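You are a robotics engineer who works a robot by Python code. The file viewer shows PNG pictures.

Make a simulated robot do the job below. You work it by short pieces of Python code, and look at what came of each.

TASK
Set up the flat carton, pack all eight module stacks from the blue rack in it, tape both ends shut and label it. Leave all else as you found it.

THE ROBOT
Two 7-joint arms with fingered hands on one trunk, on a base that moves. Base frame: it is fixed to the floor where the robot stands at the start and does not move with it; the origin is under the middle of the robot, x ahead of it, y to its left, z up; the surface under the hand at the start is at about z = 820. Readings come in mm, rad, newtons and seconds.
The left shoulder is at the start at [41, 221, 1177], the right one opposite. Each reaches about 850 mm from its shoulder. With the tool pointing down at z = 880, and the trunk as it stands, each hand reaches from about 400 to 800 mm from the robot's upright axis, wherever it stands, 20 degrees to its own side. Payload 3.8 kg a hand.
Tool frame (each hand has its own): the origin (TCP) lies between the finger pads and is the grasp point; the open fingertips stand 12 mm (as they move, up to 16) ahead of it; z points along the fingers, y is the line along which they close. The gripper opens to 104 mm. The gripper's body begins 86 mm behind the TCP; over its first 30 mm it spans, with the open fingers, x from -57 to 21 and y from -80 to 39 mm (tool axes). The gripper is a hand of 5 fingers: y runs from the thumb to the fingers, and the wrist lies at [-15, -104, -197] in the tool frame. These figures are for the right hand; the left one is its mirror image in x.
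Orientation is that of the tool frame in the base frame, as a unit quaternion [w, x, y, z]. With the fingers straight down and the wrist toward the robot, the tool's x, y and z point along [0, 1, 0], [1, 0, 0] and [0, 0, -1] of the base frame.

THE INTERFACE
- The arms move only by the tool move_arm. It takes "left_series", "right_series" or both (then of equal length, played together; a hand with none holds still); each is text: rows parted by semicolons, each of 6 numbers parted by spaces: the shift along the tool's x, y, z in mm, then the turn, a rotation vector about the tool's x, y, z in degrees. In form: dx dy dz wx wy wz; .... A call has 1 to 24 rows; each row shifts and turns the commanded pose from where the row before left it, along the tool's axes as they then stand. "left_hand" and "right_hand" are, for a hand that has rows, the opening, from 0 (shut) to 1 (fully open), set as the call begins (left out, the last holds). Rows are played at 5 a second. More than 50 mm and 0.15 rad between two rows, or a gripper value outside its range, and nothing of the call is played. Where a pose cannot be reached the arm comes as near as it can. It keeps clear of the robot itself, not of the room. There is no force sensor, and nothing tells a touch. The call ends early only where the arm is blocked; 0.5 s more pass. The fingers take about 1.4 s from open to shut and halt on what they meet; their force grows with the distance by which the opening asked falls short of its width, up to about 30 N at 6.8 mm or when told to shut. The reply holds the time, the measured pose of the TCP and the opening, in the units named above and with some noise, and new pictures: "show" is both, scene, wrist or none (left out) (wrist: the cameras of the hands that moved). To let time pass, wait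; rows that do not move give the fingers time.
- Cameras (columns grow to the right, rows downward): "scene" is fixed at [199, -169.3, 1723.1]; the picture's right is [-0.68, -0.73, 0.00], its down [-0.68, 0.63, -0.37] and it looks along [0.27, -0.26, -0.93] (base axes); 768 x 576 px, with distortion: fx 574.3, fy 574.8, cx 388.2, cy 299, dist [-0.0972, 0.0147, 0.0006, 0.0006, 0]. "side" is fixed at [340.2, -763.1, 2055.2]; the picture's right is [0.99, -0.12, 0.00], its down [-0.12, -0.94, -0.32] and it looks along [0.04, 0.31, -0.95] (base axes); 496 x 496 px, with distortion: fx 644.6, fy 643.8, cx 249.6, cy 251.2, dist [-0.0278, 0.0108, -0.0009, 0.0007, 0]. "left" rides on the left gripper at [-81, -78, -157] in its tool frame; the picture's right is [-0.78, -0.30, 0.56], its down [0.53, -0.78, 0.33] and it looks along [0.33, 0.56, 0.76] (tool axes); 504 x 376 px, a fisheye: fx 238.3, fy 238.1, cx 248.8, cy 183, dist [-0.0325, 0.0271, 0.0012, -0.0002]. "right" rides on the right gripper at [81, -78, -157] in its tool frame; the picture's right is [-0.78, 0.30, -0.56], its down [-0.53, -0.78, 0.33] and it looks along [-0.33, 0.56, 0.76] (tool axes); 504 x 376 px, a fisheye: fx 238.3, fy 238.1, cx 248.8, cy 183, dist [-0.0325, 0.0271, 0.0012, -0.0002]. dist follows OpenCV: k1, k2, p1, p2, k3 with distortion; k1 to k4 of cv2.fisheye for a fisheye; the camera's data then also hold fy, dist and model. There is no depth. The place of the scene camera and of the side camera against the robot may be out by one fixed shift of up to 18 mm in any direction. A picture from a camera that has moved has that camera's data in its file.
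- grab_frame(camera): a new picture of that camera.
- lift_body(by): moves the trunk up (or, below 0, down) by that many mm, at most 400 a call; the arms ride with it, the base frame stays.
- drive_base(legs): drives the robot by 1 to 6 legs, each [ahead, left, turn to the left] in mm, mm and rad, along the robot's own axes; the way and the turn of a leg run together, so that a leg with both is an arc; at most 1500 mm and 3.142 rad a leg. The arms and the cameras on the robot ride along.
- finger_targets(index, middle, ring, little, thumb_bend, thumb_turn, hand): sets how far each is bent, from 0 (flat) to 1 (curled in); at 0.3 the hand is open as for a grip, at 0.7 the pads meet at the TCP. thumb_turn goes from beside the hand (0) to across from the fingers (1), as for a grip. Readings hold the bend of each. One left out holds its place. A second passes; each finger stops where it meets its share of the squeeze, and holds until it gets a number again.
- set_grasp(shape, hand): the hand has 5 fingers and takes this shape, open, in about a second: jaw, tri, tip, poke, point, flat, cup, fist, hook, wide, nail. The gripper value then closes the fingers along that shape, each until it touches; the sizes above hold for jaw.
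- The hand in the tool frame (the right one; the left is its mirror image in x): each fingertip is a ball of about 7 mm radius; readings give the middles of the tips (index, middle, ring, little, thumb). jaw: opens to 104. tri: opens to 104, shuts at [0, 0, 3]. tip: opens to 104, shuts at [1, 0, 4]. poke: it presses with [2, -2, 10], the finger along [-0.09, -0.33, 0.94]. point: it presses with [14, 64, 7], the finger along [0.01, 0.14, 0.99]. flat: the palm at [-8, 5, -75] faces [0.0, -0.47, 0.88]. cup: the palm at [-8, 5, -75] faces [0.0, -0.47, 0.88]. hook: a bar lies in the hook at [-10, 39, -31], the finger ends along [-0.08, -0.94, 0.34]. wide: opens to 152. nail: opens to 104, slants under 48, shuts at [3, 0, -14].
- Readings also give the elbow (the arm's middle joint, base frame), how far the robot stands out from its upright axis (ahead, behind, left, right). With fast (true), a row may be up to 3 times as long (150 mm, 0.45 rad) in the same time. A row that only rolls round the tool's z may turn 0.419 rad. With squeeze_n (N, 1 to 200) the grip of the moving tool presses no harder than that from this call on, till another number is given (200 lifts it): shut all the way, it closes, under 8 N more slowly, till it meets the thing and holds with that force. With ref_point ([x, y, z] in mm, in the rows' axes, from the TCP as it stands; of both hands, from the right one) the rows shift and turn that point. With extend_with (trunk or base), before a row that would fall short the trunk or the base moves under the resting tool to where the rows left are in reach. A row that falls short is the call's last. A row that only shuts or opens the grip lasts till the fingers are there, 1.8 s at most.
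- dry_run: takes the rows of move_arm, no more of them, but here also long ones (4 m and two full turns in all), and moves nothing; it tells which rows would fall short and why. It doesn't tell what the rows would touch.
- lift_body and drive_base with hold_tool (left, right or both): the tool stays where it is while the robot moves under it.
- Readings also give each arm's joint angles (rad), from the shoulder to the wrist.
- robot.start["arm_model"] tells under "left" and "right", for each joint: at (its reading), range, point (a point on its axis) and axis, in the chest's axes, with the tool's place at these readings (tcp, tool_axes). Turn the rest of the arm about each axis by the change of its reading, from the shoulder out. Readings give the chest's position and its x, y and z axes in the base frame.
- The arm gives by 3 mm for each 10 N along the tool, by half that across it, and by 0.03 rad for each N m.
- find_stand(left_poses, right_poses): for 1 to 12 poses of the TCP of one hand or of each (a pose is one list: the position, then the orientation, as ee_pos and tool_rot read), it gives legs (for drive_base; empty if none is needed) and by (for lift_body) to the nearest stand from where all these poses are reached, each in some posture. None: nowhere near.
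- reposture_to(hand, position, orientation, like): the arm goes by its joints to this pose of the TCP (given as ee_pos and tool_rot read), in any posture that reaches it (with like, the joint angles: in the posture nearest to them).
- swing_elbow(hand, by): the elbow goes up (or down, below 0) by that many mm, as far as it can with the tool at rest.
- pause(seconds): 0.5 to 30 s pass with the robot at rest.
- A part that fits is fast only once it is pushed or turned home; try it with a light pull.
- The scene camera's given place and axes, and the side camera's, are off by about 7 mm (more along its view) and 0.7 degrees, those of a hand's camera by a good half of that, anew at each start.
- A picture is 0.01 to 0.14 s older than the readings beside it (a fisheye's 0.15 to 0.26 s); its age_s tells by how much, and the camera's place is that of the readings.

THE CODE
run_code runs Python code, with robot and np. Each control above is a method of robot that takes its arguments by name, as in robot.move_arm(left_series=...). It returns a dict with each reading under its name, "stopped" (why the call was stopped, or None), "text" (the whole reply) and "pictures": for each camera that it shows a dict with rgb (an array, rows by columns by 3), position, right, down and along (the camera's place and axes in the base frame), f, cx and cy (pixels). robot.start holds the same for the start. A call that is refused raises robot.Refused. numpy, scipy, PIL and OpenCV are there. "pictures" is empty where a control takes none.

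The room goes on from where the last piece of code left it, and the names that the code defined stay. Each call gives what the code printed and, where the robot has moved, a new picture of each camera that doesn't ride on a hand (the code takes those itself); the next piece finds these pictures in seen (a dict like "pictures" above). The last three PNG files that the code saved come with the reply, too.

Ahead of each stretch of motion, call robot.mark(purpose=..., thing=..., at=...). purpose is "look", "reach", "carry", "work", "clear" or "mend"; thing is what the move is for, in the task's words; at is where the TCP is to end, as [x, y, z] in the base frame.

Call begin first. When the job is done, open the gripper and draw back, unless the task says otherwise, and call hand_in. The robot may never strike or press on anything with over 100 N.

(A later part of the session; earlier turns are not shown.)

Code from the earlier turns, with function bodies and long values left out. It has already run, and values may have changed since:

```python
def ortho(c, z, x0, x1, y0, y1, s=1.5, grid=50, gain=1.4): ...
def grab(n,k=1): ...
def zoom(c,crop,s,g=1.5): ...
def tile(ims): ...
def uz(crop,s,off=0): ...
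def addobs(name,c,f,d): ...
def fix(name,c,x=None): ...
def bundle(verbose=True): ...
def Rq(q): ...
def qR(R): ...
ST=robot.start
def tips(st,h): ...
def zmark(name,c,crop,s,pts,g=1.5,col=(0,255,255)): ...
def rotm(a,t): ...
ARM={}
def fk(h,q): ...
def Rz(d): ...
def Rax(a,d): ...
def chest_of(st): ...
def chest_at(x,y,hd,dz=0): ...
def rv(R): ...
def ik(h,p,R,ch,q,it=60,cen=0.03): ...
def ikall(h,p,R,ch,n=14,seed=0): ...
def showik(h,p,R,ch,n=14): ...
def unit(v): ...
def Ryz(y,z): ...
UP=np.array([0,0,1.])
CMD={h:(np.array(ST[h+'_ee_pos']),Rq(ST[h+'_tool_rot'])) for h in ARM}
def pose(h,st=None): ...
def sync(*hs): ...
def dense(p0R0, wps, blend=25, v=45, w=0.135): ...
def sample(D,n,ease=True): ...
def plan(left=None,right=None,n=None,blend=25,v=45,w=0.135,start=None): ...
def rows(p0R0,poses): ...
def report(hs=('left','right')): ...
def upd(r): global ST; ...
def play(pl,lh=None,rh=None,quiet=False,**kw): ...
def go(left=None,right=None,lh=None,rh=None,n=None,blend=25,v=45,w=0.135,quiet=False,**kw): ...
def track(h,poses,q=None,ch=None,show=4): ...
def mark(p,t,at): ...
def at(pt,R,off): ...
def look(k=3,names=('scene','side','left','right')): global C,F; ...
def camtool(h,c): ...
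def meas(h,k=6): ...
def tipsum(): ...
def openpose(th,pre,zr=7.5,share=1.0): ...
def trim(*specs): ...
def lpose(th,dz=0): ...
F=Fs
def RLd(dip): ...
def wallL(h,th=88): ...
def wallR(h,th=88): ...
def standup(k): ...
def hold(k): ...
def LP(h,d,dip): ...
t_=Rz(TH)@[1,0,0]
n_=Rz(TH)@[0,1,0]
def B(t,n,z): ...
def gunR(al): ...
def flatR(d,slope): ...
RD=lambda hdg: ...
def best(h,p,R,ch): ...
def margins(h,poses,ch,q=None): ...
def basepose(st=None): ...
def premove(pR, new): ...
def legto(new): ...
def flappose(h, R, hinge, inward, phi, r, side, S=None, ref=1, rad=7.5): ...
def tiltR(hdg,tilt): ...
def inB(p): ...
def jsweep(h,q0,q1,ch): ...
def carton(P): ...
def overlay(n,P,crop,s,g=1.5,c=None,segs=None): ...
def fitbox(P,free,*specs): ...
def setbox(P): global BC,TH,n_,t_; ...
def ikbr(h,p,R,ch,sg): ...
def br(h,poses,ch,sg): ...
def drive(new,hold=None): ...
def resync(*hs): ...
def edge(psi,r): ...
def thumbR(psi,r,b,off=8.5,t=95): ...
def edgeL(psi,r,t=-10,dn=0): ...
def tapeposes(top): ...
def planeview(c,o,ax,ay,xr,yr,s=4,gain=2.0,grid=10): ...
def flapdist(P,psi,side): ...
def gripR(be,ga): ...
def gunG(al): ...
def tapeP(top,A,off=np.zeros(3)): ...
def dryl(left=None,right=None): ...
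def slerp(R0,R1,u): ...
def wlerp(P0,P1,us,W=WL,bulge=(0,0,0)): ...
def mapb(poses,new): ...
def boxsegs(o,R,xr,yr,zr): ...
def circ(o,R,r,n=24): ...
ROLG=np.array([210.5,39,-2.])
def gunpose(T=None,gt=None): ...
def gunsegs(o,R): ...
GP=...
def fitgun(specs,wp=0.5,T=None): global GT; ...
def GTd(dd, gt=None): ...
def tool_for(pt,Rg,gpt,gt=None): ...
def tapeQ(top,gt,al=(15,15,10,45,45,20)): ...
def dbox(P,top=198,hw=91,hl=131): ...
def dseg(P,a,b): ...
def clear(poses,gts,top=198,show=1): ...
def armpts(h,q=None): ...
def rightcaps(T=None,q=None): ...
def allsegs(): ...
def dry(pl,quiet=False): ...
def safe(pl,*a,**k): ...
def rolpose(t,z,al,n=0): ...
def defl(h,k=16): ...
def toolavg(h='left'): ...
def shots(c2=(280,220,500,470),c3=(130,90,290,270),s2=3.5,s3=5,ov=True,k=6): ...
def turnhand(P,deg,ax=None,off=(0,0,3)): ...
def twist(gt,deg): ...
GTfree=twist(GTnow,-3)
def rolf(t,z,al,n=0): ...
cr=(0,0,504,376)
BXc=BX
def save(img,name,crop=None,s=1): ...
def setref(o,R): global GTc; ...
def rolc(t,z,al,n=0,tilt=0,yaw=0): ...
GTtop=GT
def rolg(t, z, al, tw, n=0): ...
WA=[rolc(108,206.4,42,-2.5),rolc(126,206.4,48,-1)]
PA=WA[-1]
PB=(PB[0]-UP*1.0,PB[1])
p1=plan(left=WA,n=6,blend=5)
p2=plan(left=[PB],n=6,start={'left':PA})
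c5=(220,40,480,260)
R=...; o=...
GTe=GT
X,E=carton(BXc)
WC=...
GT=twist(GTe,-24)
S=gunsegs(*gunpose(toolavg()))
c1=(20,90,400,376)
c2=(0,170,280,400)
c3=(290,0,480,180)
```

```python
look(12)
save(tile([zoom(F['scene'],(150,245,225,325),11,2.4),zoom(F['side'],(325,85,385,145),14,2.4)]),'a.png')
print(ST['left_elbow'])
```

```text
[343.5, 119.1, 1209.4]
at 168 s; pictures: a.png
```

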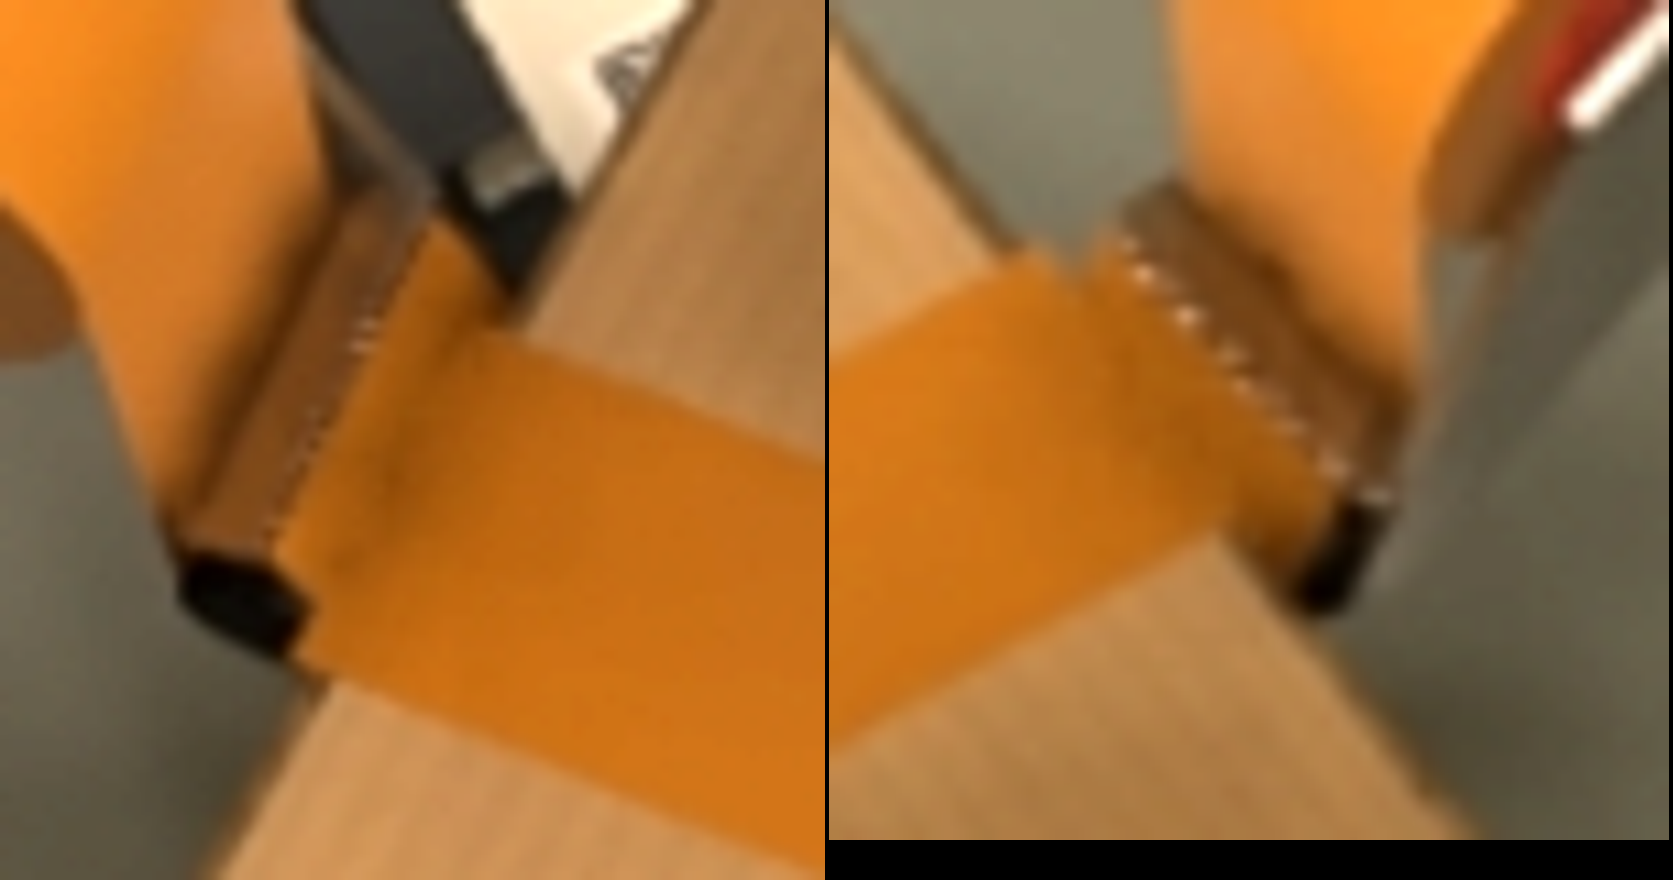

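```python
b,hd=basepose();print(b,hd)
pl0={h:meas(h,10)[:2] for h in ARM}
mark('mend','far end wall of the carton, more reach',CMD['left'][0])
drive((b[0],b[1],-22),hold='both')
for h in ARM:
    p,R,_=meas(h,10);print(h,'moved',(inB(p)-inB(pl0[h][0])).round(1),np.degrees(rv(R@pl0[h][1].T)).round(1))
print(ST['left_fingertips'])
look(8);S=gunsegs(*gunpose(toolavg()));X,E=carton(BXc);S2=S+[(X[a],X[b]) for a,b in E if a[0] in'wgb' and b[0] in'wgb']
c2=(0,170,420,460);c3=(180,0,480,270)
save(tile([overlay('left',None,c1,2.4,2.0,segs=S2),overlay('scene',None,c2,2.3,2.0,segs=S2)]),'a.png')
save(tile([overlay('side',None,c3,3,2.0,segs=S2),overlay('right',None,cr,1.9,2.0,segs=S2)]),'b.png')
```

```text
[ -21.2 -104.9    0. ] -6.703606203030632
base [-19.1, -105.3, -0.389] [-16.4, -105.8, 1180.0]
left tcp [ 738.8  -94.1 1164.7] err [ 0.1  1.1 -4.5] rot [ 0.4 -0.3 -0.1] w 13.5 q [1.52, 0.82, -0.86, 1.08, 1.54, -1.32, 1.95]
right tcp [ 494.9 -280.6 1032. ] err [-0.3  0.6  2.3] rot [ 0.1  0.1 -0. ] w 11.7 q [1.36, 0.37, -1.1, 0.98, -0.74, 1.37, 1.74]
left moved [ 0.1 -0.5 -0.3] [ 0.3 -0.   0.2]
right moved [0.5 1.  0.1] [ 0.1  0.4 -0.2]
[[-6.4, 13.5, 3.2], [12.2, 15.3, 4.9], [26.4, 16.6, -1.5], [41.9, 12.1, -11.8], [2.3, -18.3, 3.0]]
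at 171 s; pictures: scene, side, a.png, b.png
```

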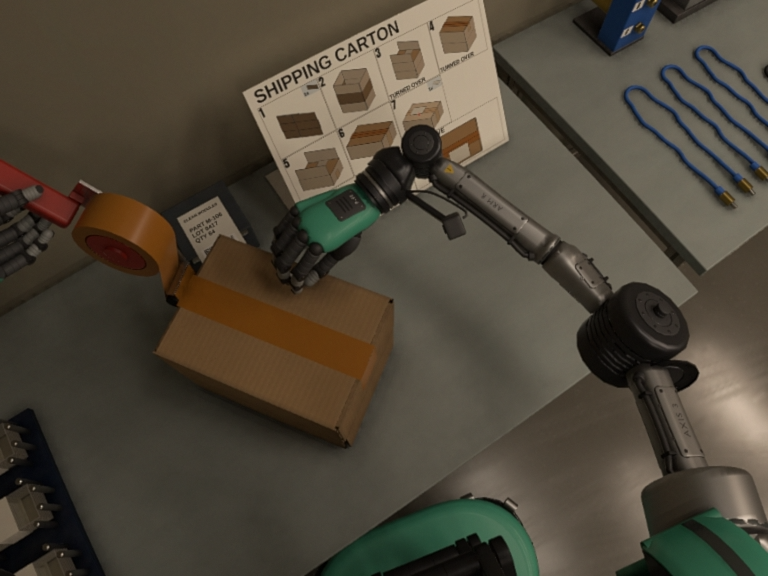

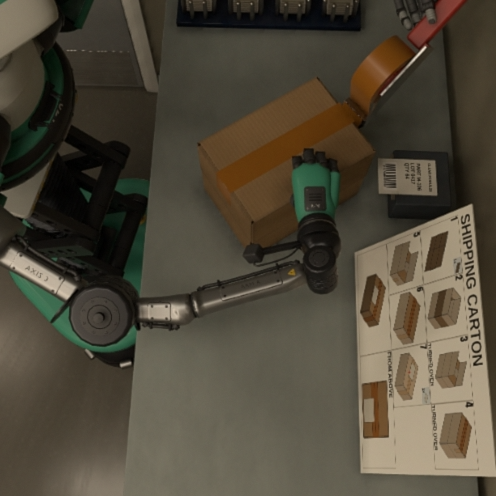

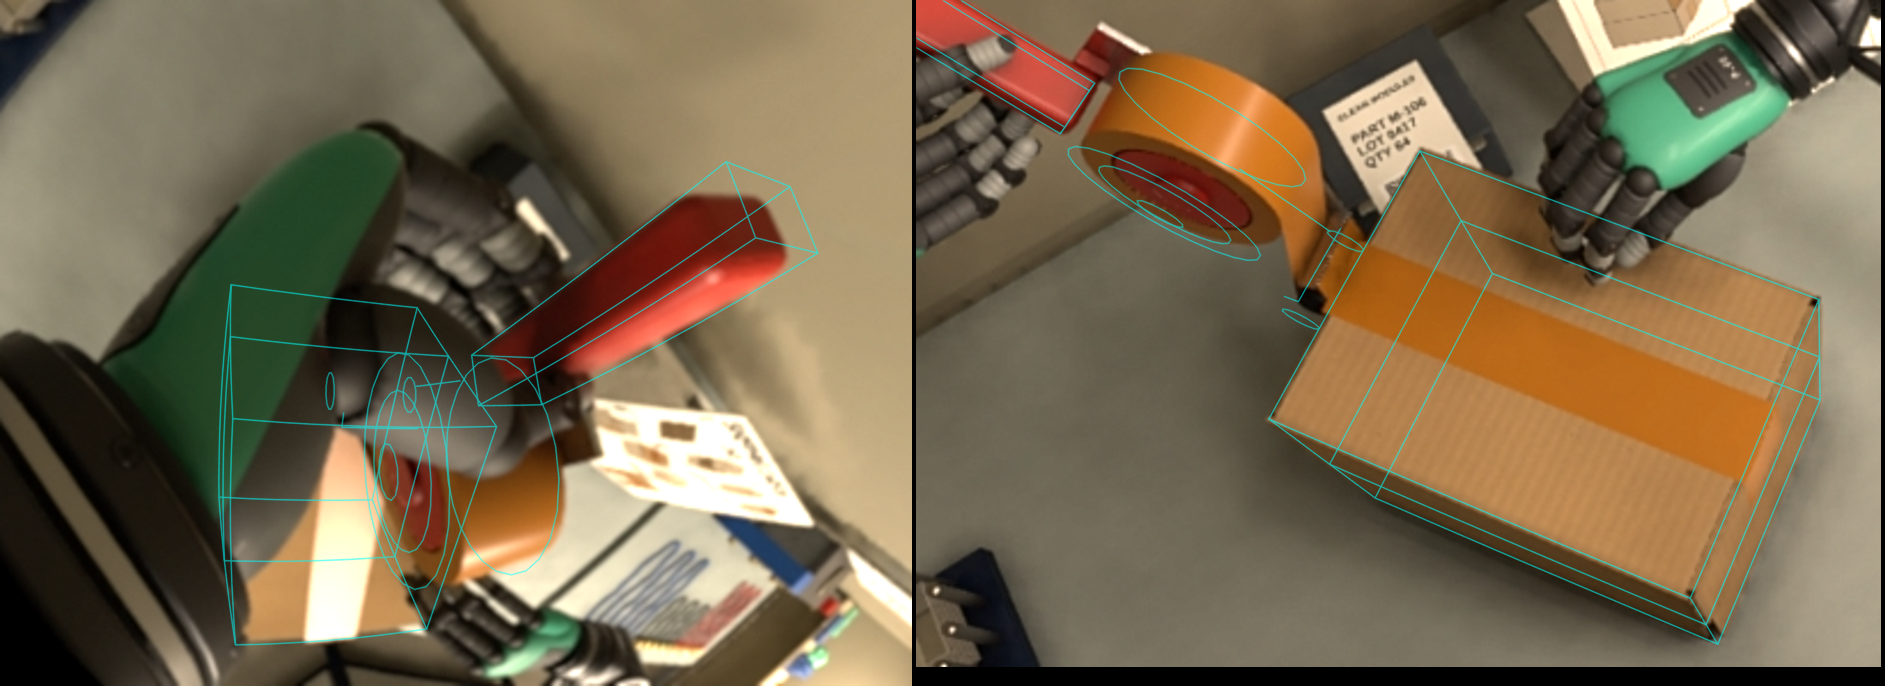

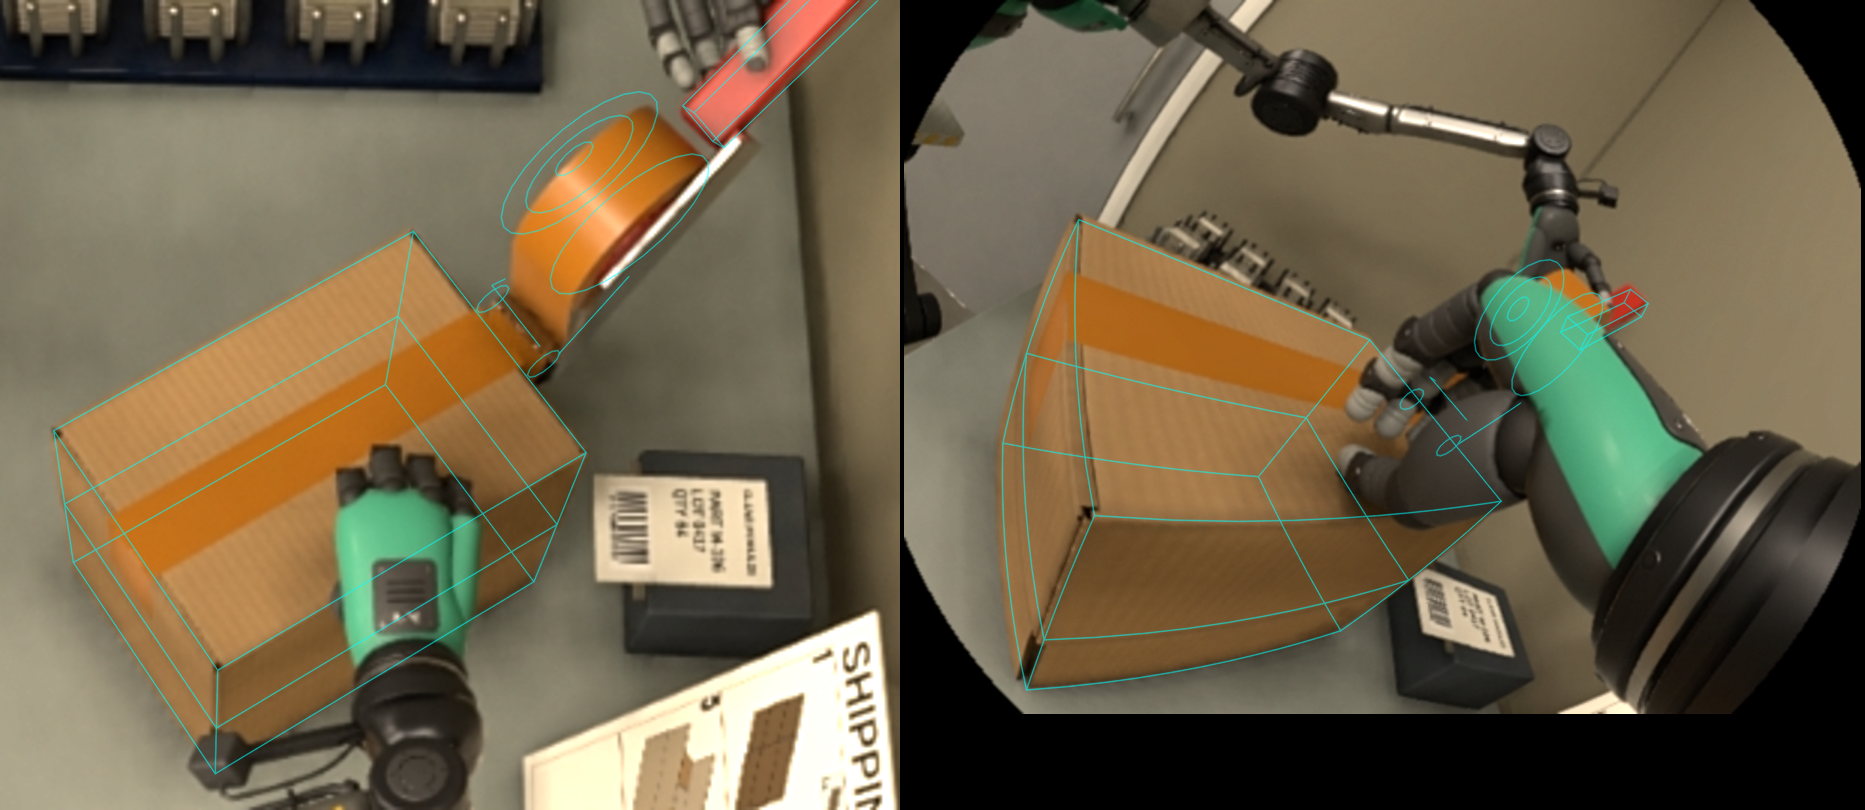

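```python
import inspect
look(4)
np.set_printoptions(precision=1,suppress=True)
save(tile([zoom(C['scene'],(100,130,460,500),2.5),zoom(C['side'],(170,20,430,290),3.4)]),'a.png')
save(zoom(C['left'],cr,3),'b.png')
save(zoom(C['right'],cr,2),'c.png')
```

```text
at 171 s; pictures: a.png, b.png, c.png
```

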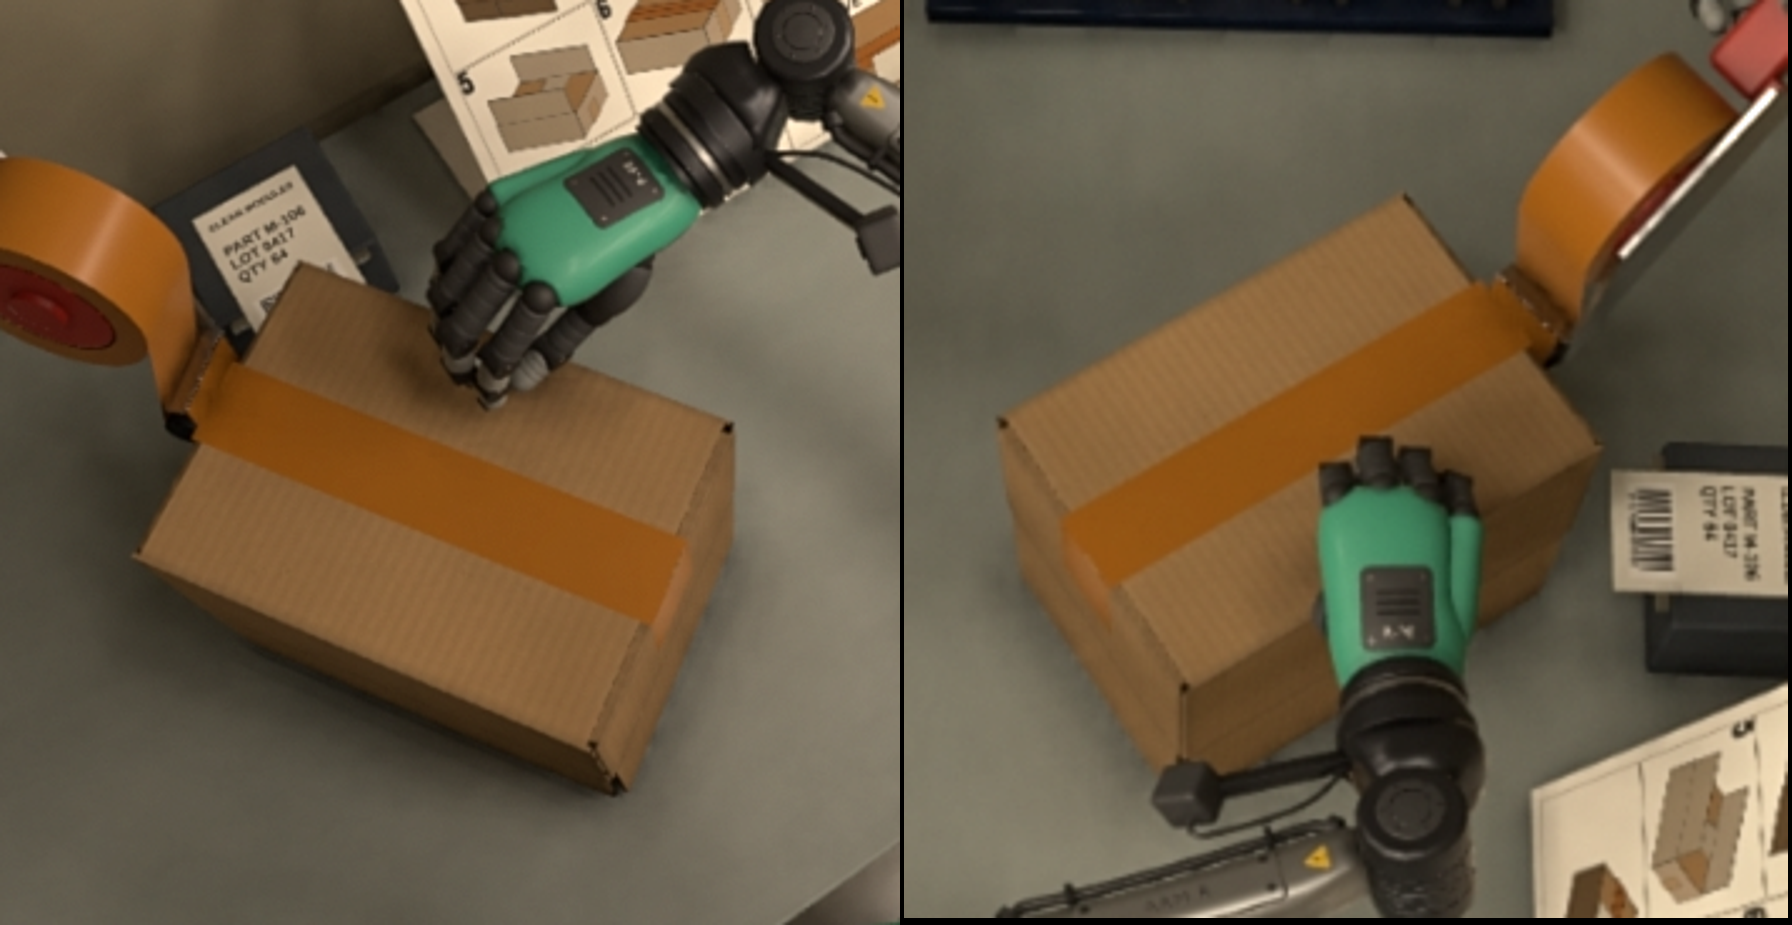

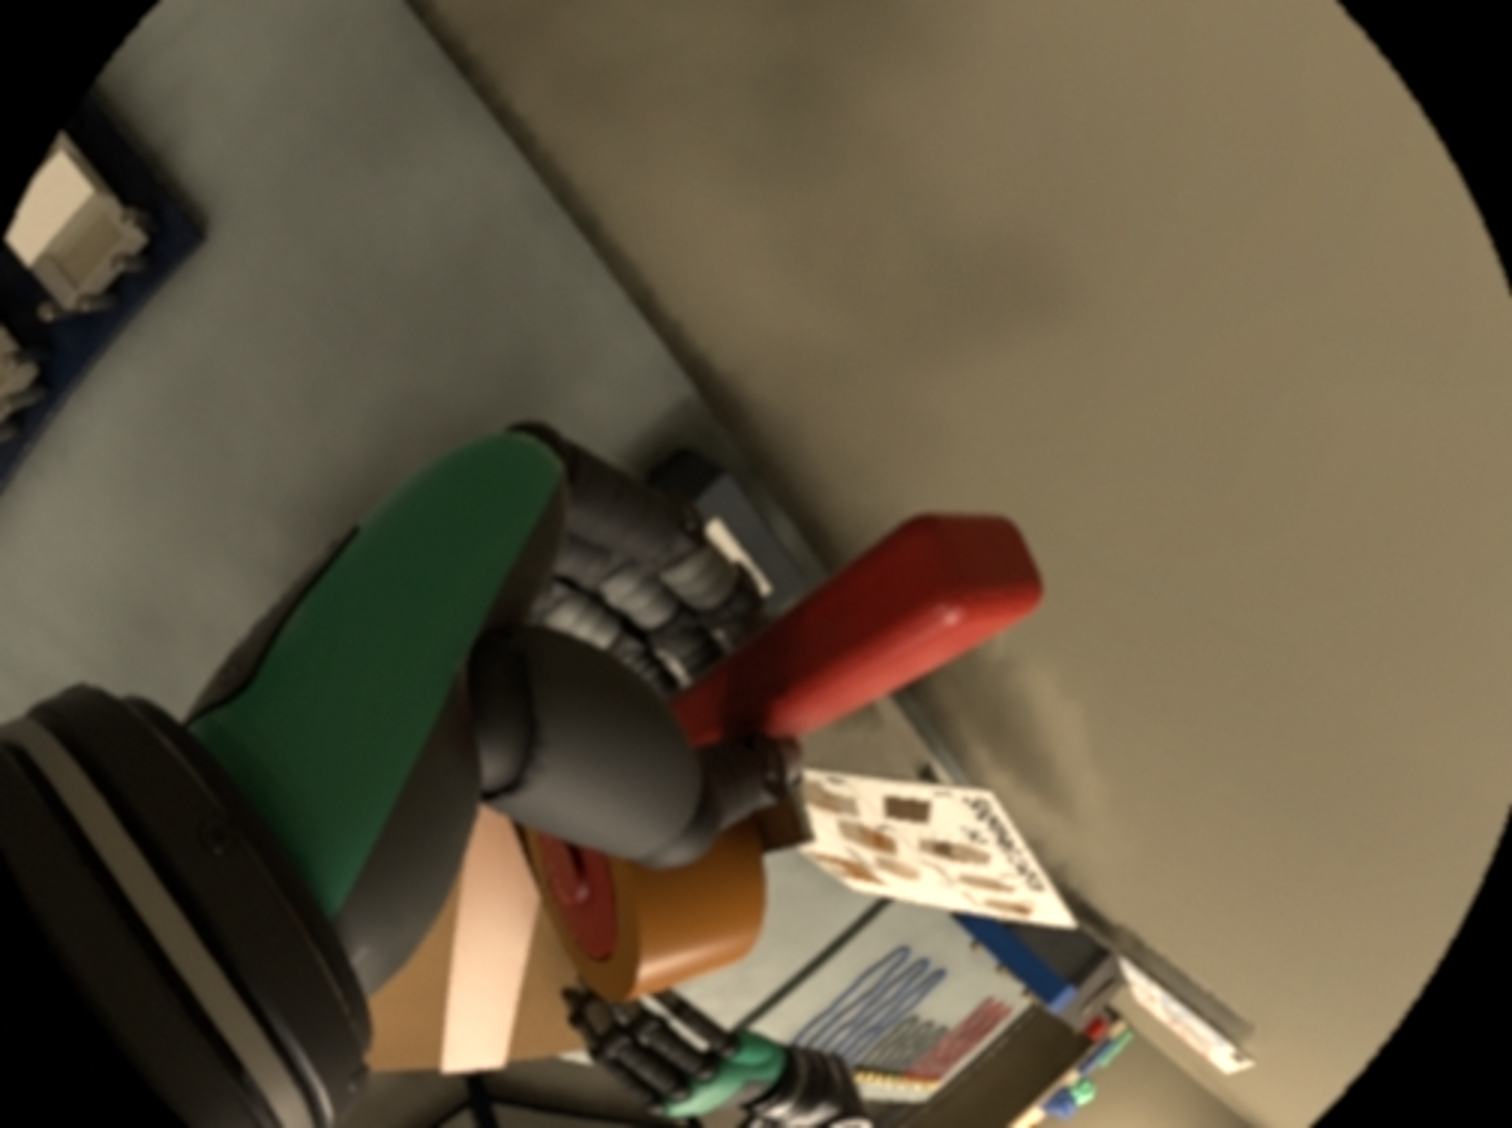

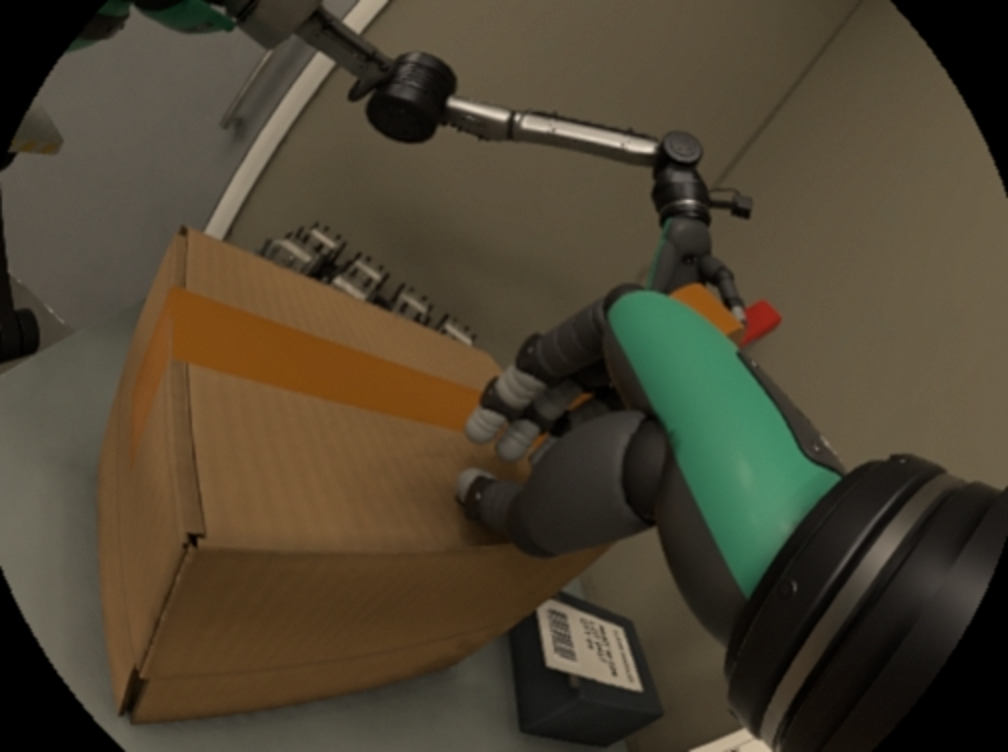

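```python
print(GP)
o,R=gunpose(toolavg())
S=gunsegs(o,R)
print('rol',inB(o+R@ROLG))
c1=(20,100,260,340);c2=(330,0,496,166)
save(tile([overlay('scene',None,c1,4,1.6,segs=S),overlay('side',None,c2,5.78,1.6,segs=S)]),'a.png')
save(tile([zoom(C['scene'],c1,4,1.8),zoom(C['side'],c2,5.78,1.8)]),'b.png')
save(overlay('left',None,(100,120,400,376),4,2,segs=S),'c.png')
```

```text
{'knob': array([107., -26., -31.]), 'tail': array([-82.,   0.,   0.]), 'rol': array([210.5,  39. , -28.5]), 'rolb': array([210.5,  39. ,  25. ]), 'bl': array([199. ,  13.3, -27. ]), 'blb': array([197.,  15.,  23.])}
rol [150.5   1.4 181.3]
at 171 s; pictures: a.png, b.png, c.png
```

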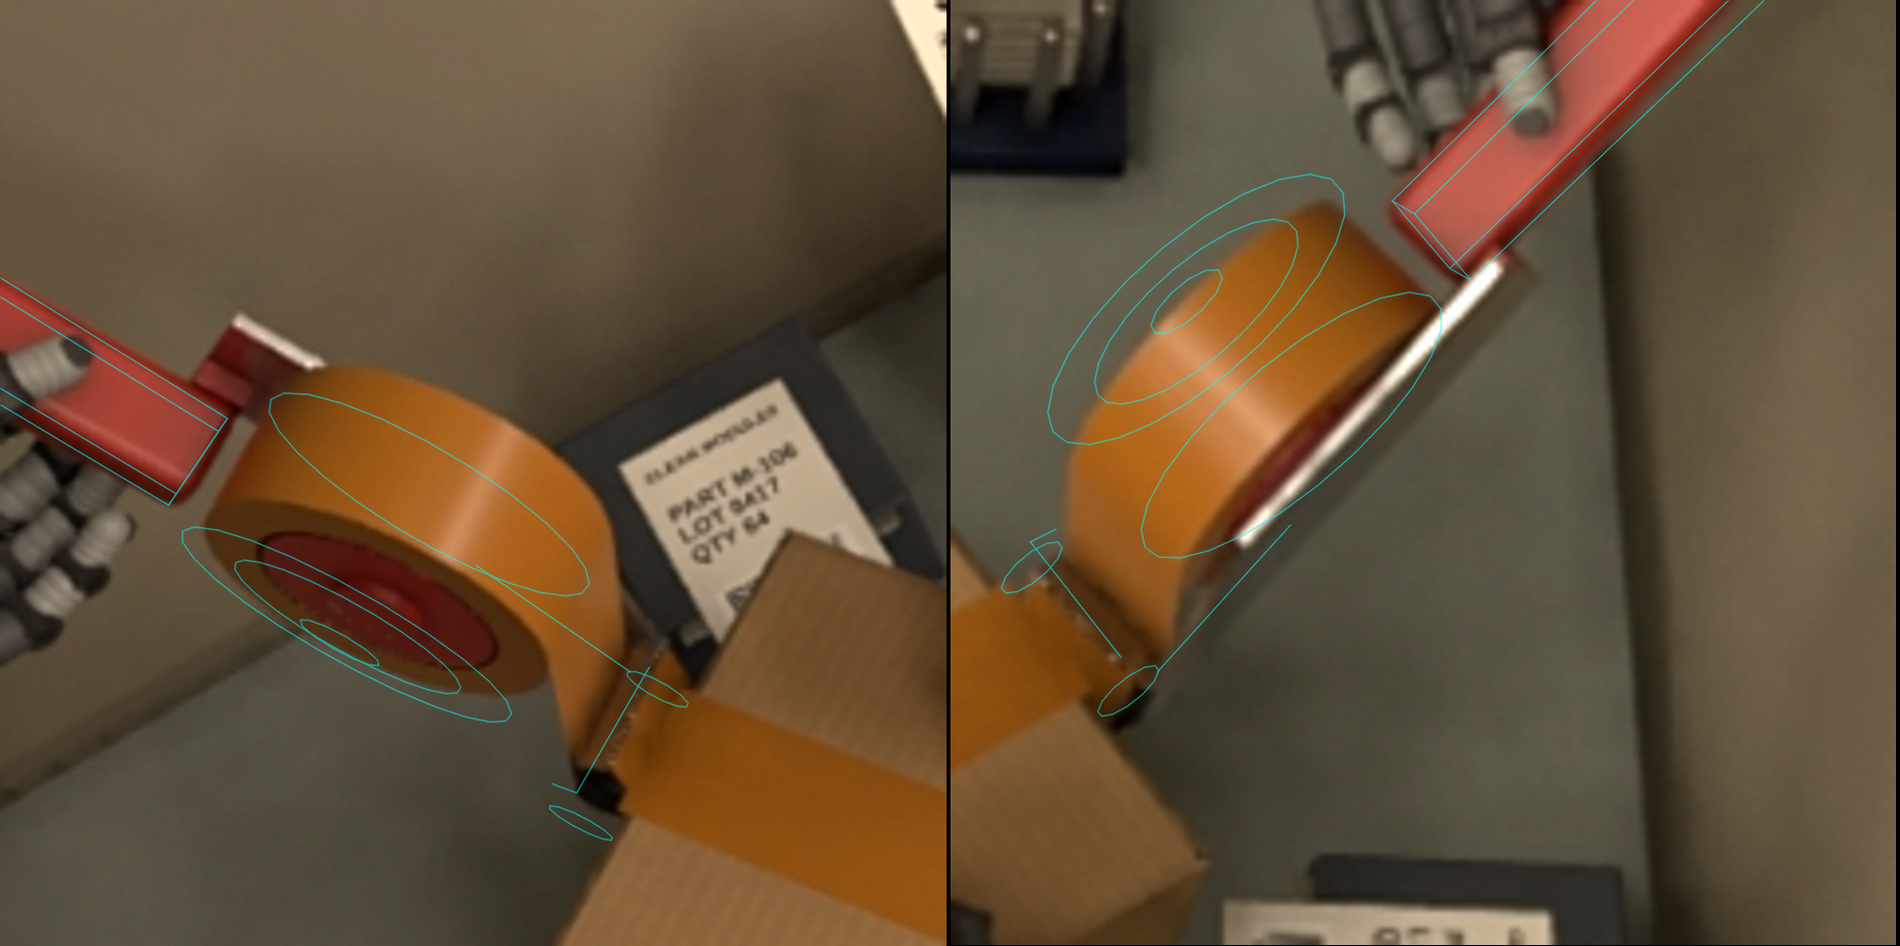

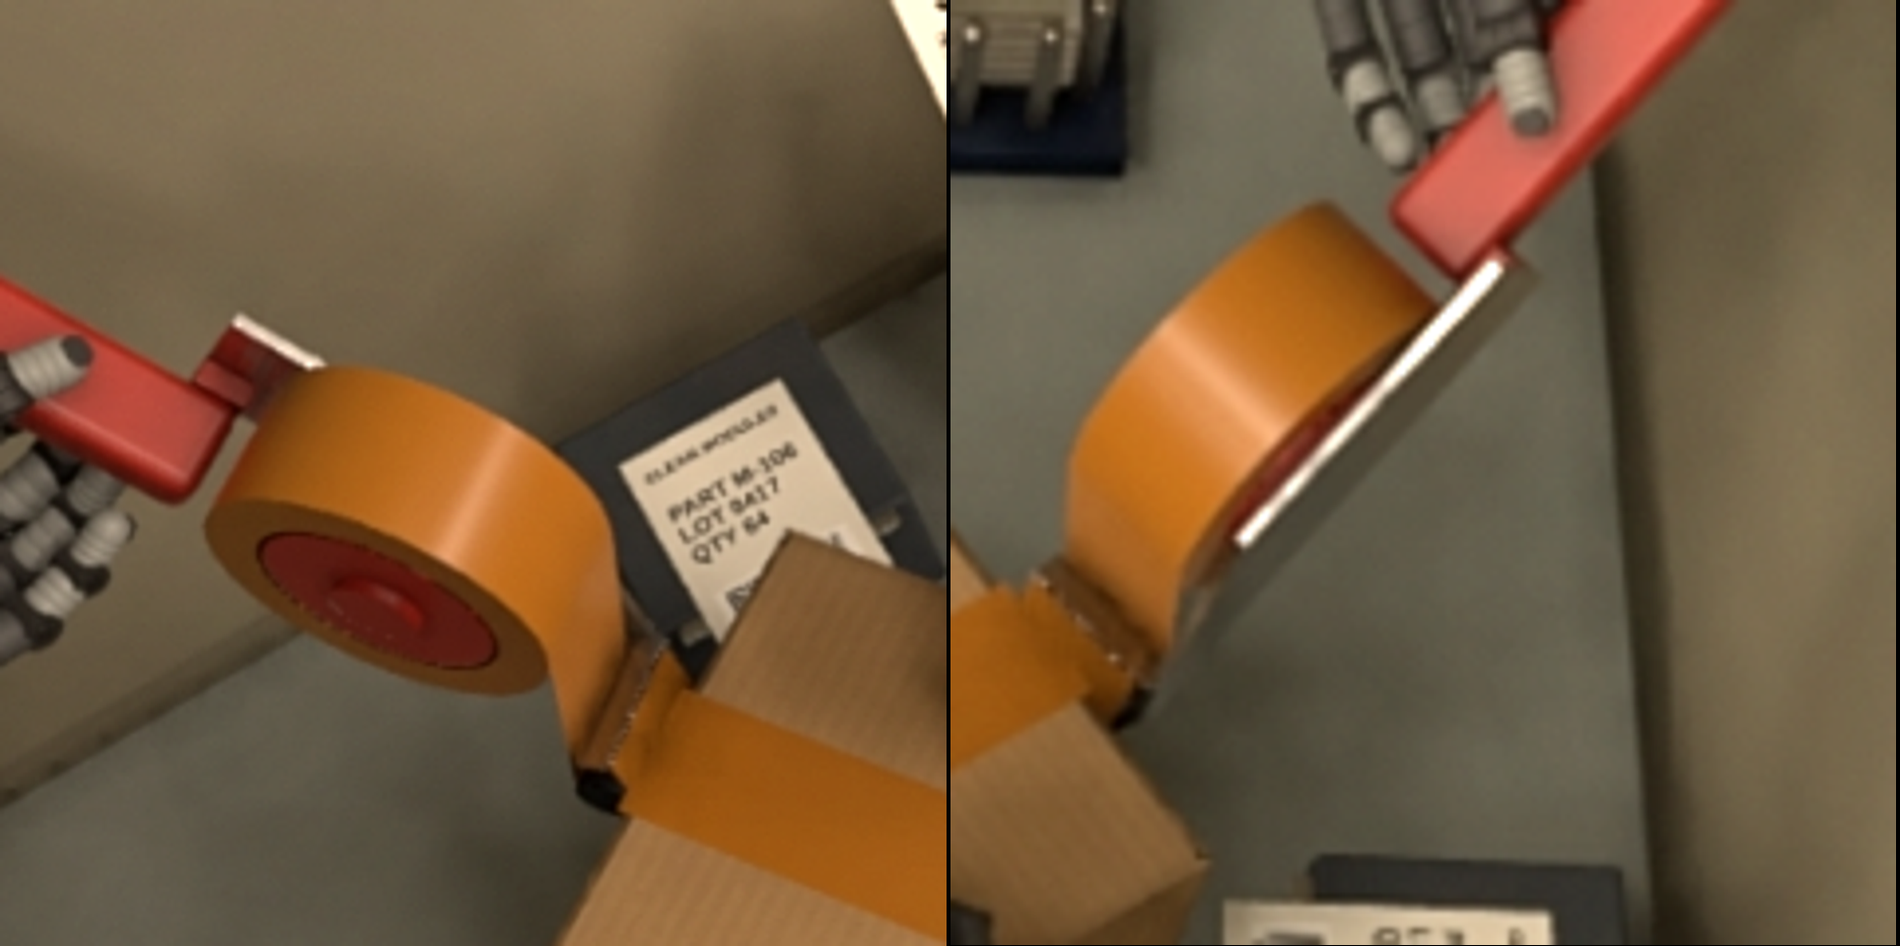

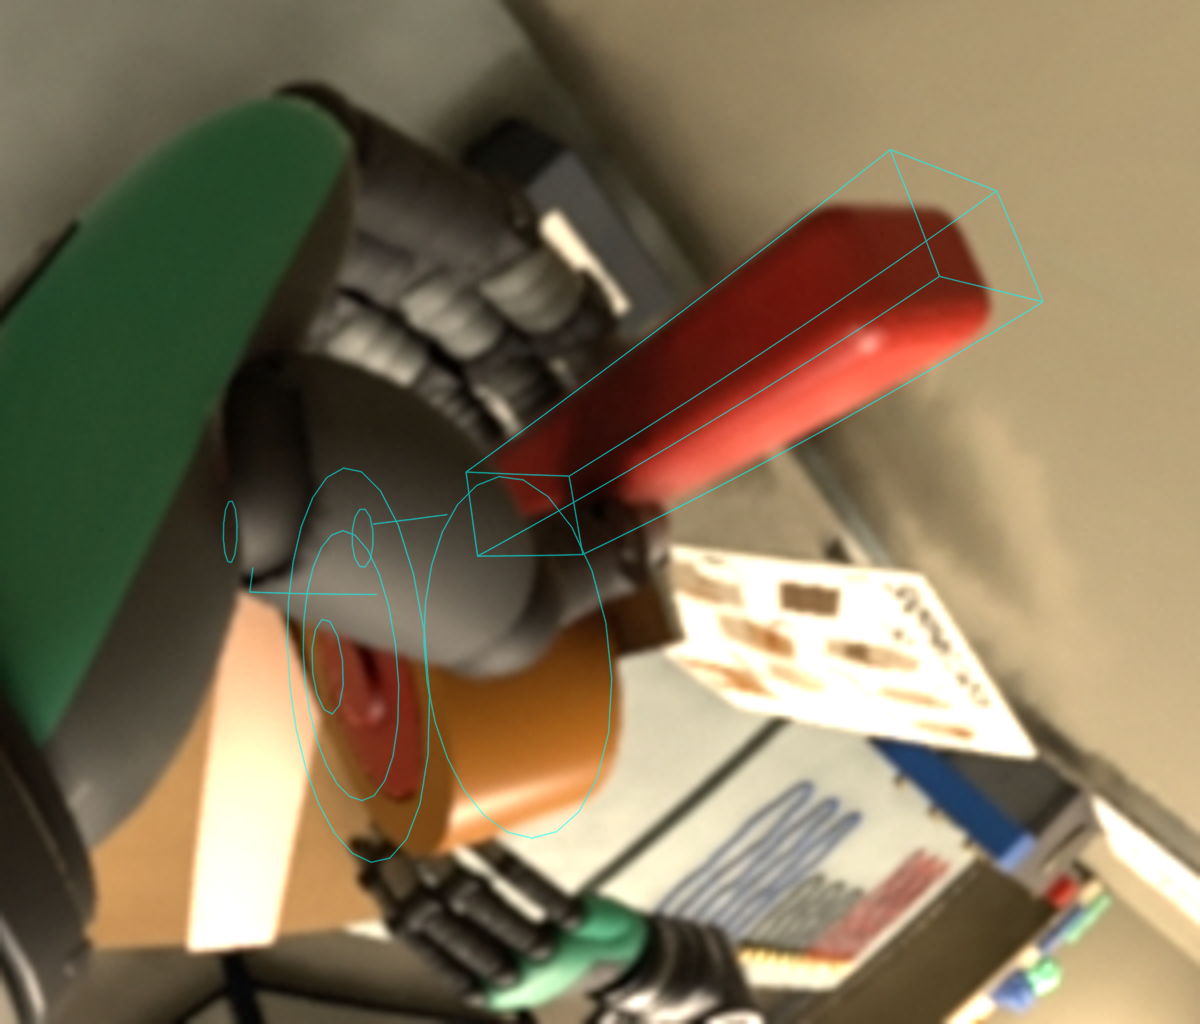

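```python
k=0.9854
GTprev=GT
o,R=fitgun([('scene',uz(c1,4*k),{'knob':(372,610),'rol':(600,790),'bl':(610,765),'blb':(664,645)}),
 ('side',uz(c2,5.78*k,950),{'rolb':(1132,706),'blb':(1128,668),'bl':(1038,572)}),
 ('left',uz((100,120,400,376),4),{'knob':(360,690),'tail':(910,262)})],0.2,T=toolavg())
S=gunsegs(o,R)
def gstate(o,R):
    f=lambda v:np.array([v@t_,v@n_,v[2]])
    x,z=f(R[:,0]),f(R[:,2])
    print('rol',inB(o+R@ROLG).round(1),'ends',inB(o+R@GP['rol']).round(1),inB(o+R@GP['rolb']).round(1),'alpha %.1f'%np.degrees(np.arctan2(-x[0],-x[2])),'gx',[round(v,2) for v in x],'gz',[round(v,2) for v in z],'pinch',inB(o).round())
gstate(o,R)
save(tile([overlay('scene',None,c1,4,1.6,segs=S),overlay('side',None,c2,5.78,1.6,segs=S)]),'a.png')
save(overlay('left',None,(100,120,400,376),4,2,segs=S),'c.png')
defl('left');defl('right')
print(ST['text'])
```

```text
shift [ 1.8 -4.  -1.7] rot(gun axes) [-7.6 -3.9 -0.6] resid [2.9 6.1 1.6 2.9 2.5 4.7 3.2 2.1 4.6]
tips in gun [[-0.2, 18.3, 5.4], [17.3, 18.0, -1.4], [27.3, 18.7, -13.3], [36.0, 14.0, -29.8], [2.8, -13.9, -1.0]]
rol [145.   -6.2 184.5] ends [141.4  20.  186.1] [148.8 -32.9 182.8] alpha 50.0 gx [np.float64(-0.76), np.float64(-0.07), np.float64(-0.64)] gz [np.float64(0.14), np.float64(-0.99), np.float64(-0.06)] pinch [282.   1. 349.]
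left give mm(t,n,z) [ 1.2 -0.1 -5.5] deg about(t,n,z) [ 0.3 -0.4 -0. ]
right give mm(t,n,z) [0.4 1.2 3.8] deg about(t,n,z) [0.2 0.1 0.1]
time_s: 171.2
left_ee_pos: [738.8, -94.1, 1164.7]
left_tool_rot: [0.191, 0.144, 0.773, -0.588]
left_width: 13.5
left_shape: jaw
left_bend: [0.67, 0.64, 0.65, 0.68, 0.62, 1.0]
left_fingertips: [[-6.4, 13.5, 3.2], [12.2, 15.3, 4.9], [26.4, 16.6, -1.5], [41.9, 12.1, -11.8], [2.3, -18.3, 3.0]]
left_joint angles: [1.525, 0.824, -0.864, 1.075, 1.538, -1.319, 1.951]
left_elbow: [380.8, 189.6, 1161.6]
right_ee_pos: [494.9, -280.6, 1032.0]
right_tool_rot: [0.017, 0.052, 0.944, 0.326]
right_width: 11.7
right_shape: jaw
right_bend: [0.66, 0.66, 0.66, 0.66, 0.65, 1.0]
right_fingertips: [[6.8, 11.6, 4.4], [-10.9, 11.2, 3.2], [-26.7, 13.1, -0.2], [-42.6, 14.4, -12.5], [-0.8, -13.0, 2.5]]
right_joint angles: [1.363, 0.367, -1.1, 0.976, -0.735, 1.374, 1.744]
right_elbow: [160.0, -504.8, 1100.3]
trunk travel left (down, up): [-252.0, 204.0]
robot x, y, heading: [-19.1, -105.3, -0.389]
stands out: [720.0, 354.0, 487.0, 379.0]
chest position: [-16.4, -105.8, 1180.0]
chest axes: [[0.9211, -0.3732, -0.111], [0.3754, 0.9268, -0.0004], [0.103, -0.0413, 0.9938]]
at 171 s; pictures: a.png, c.png
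```

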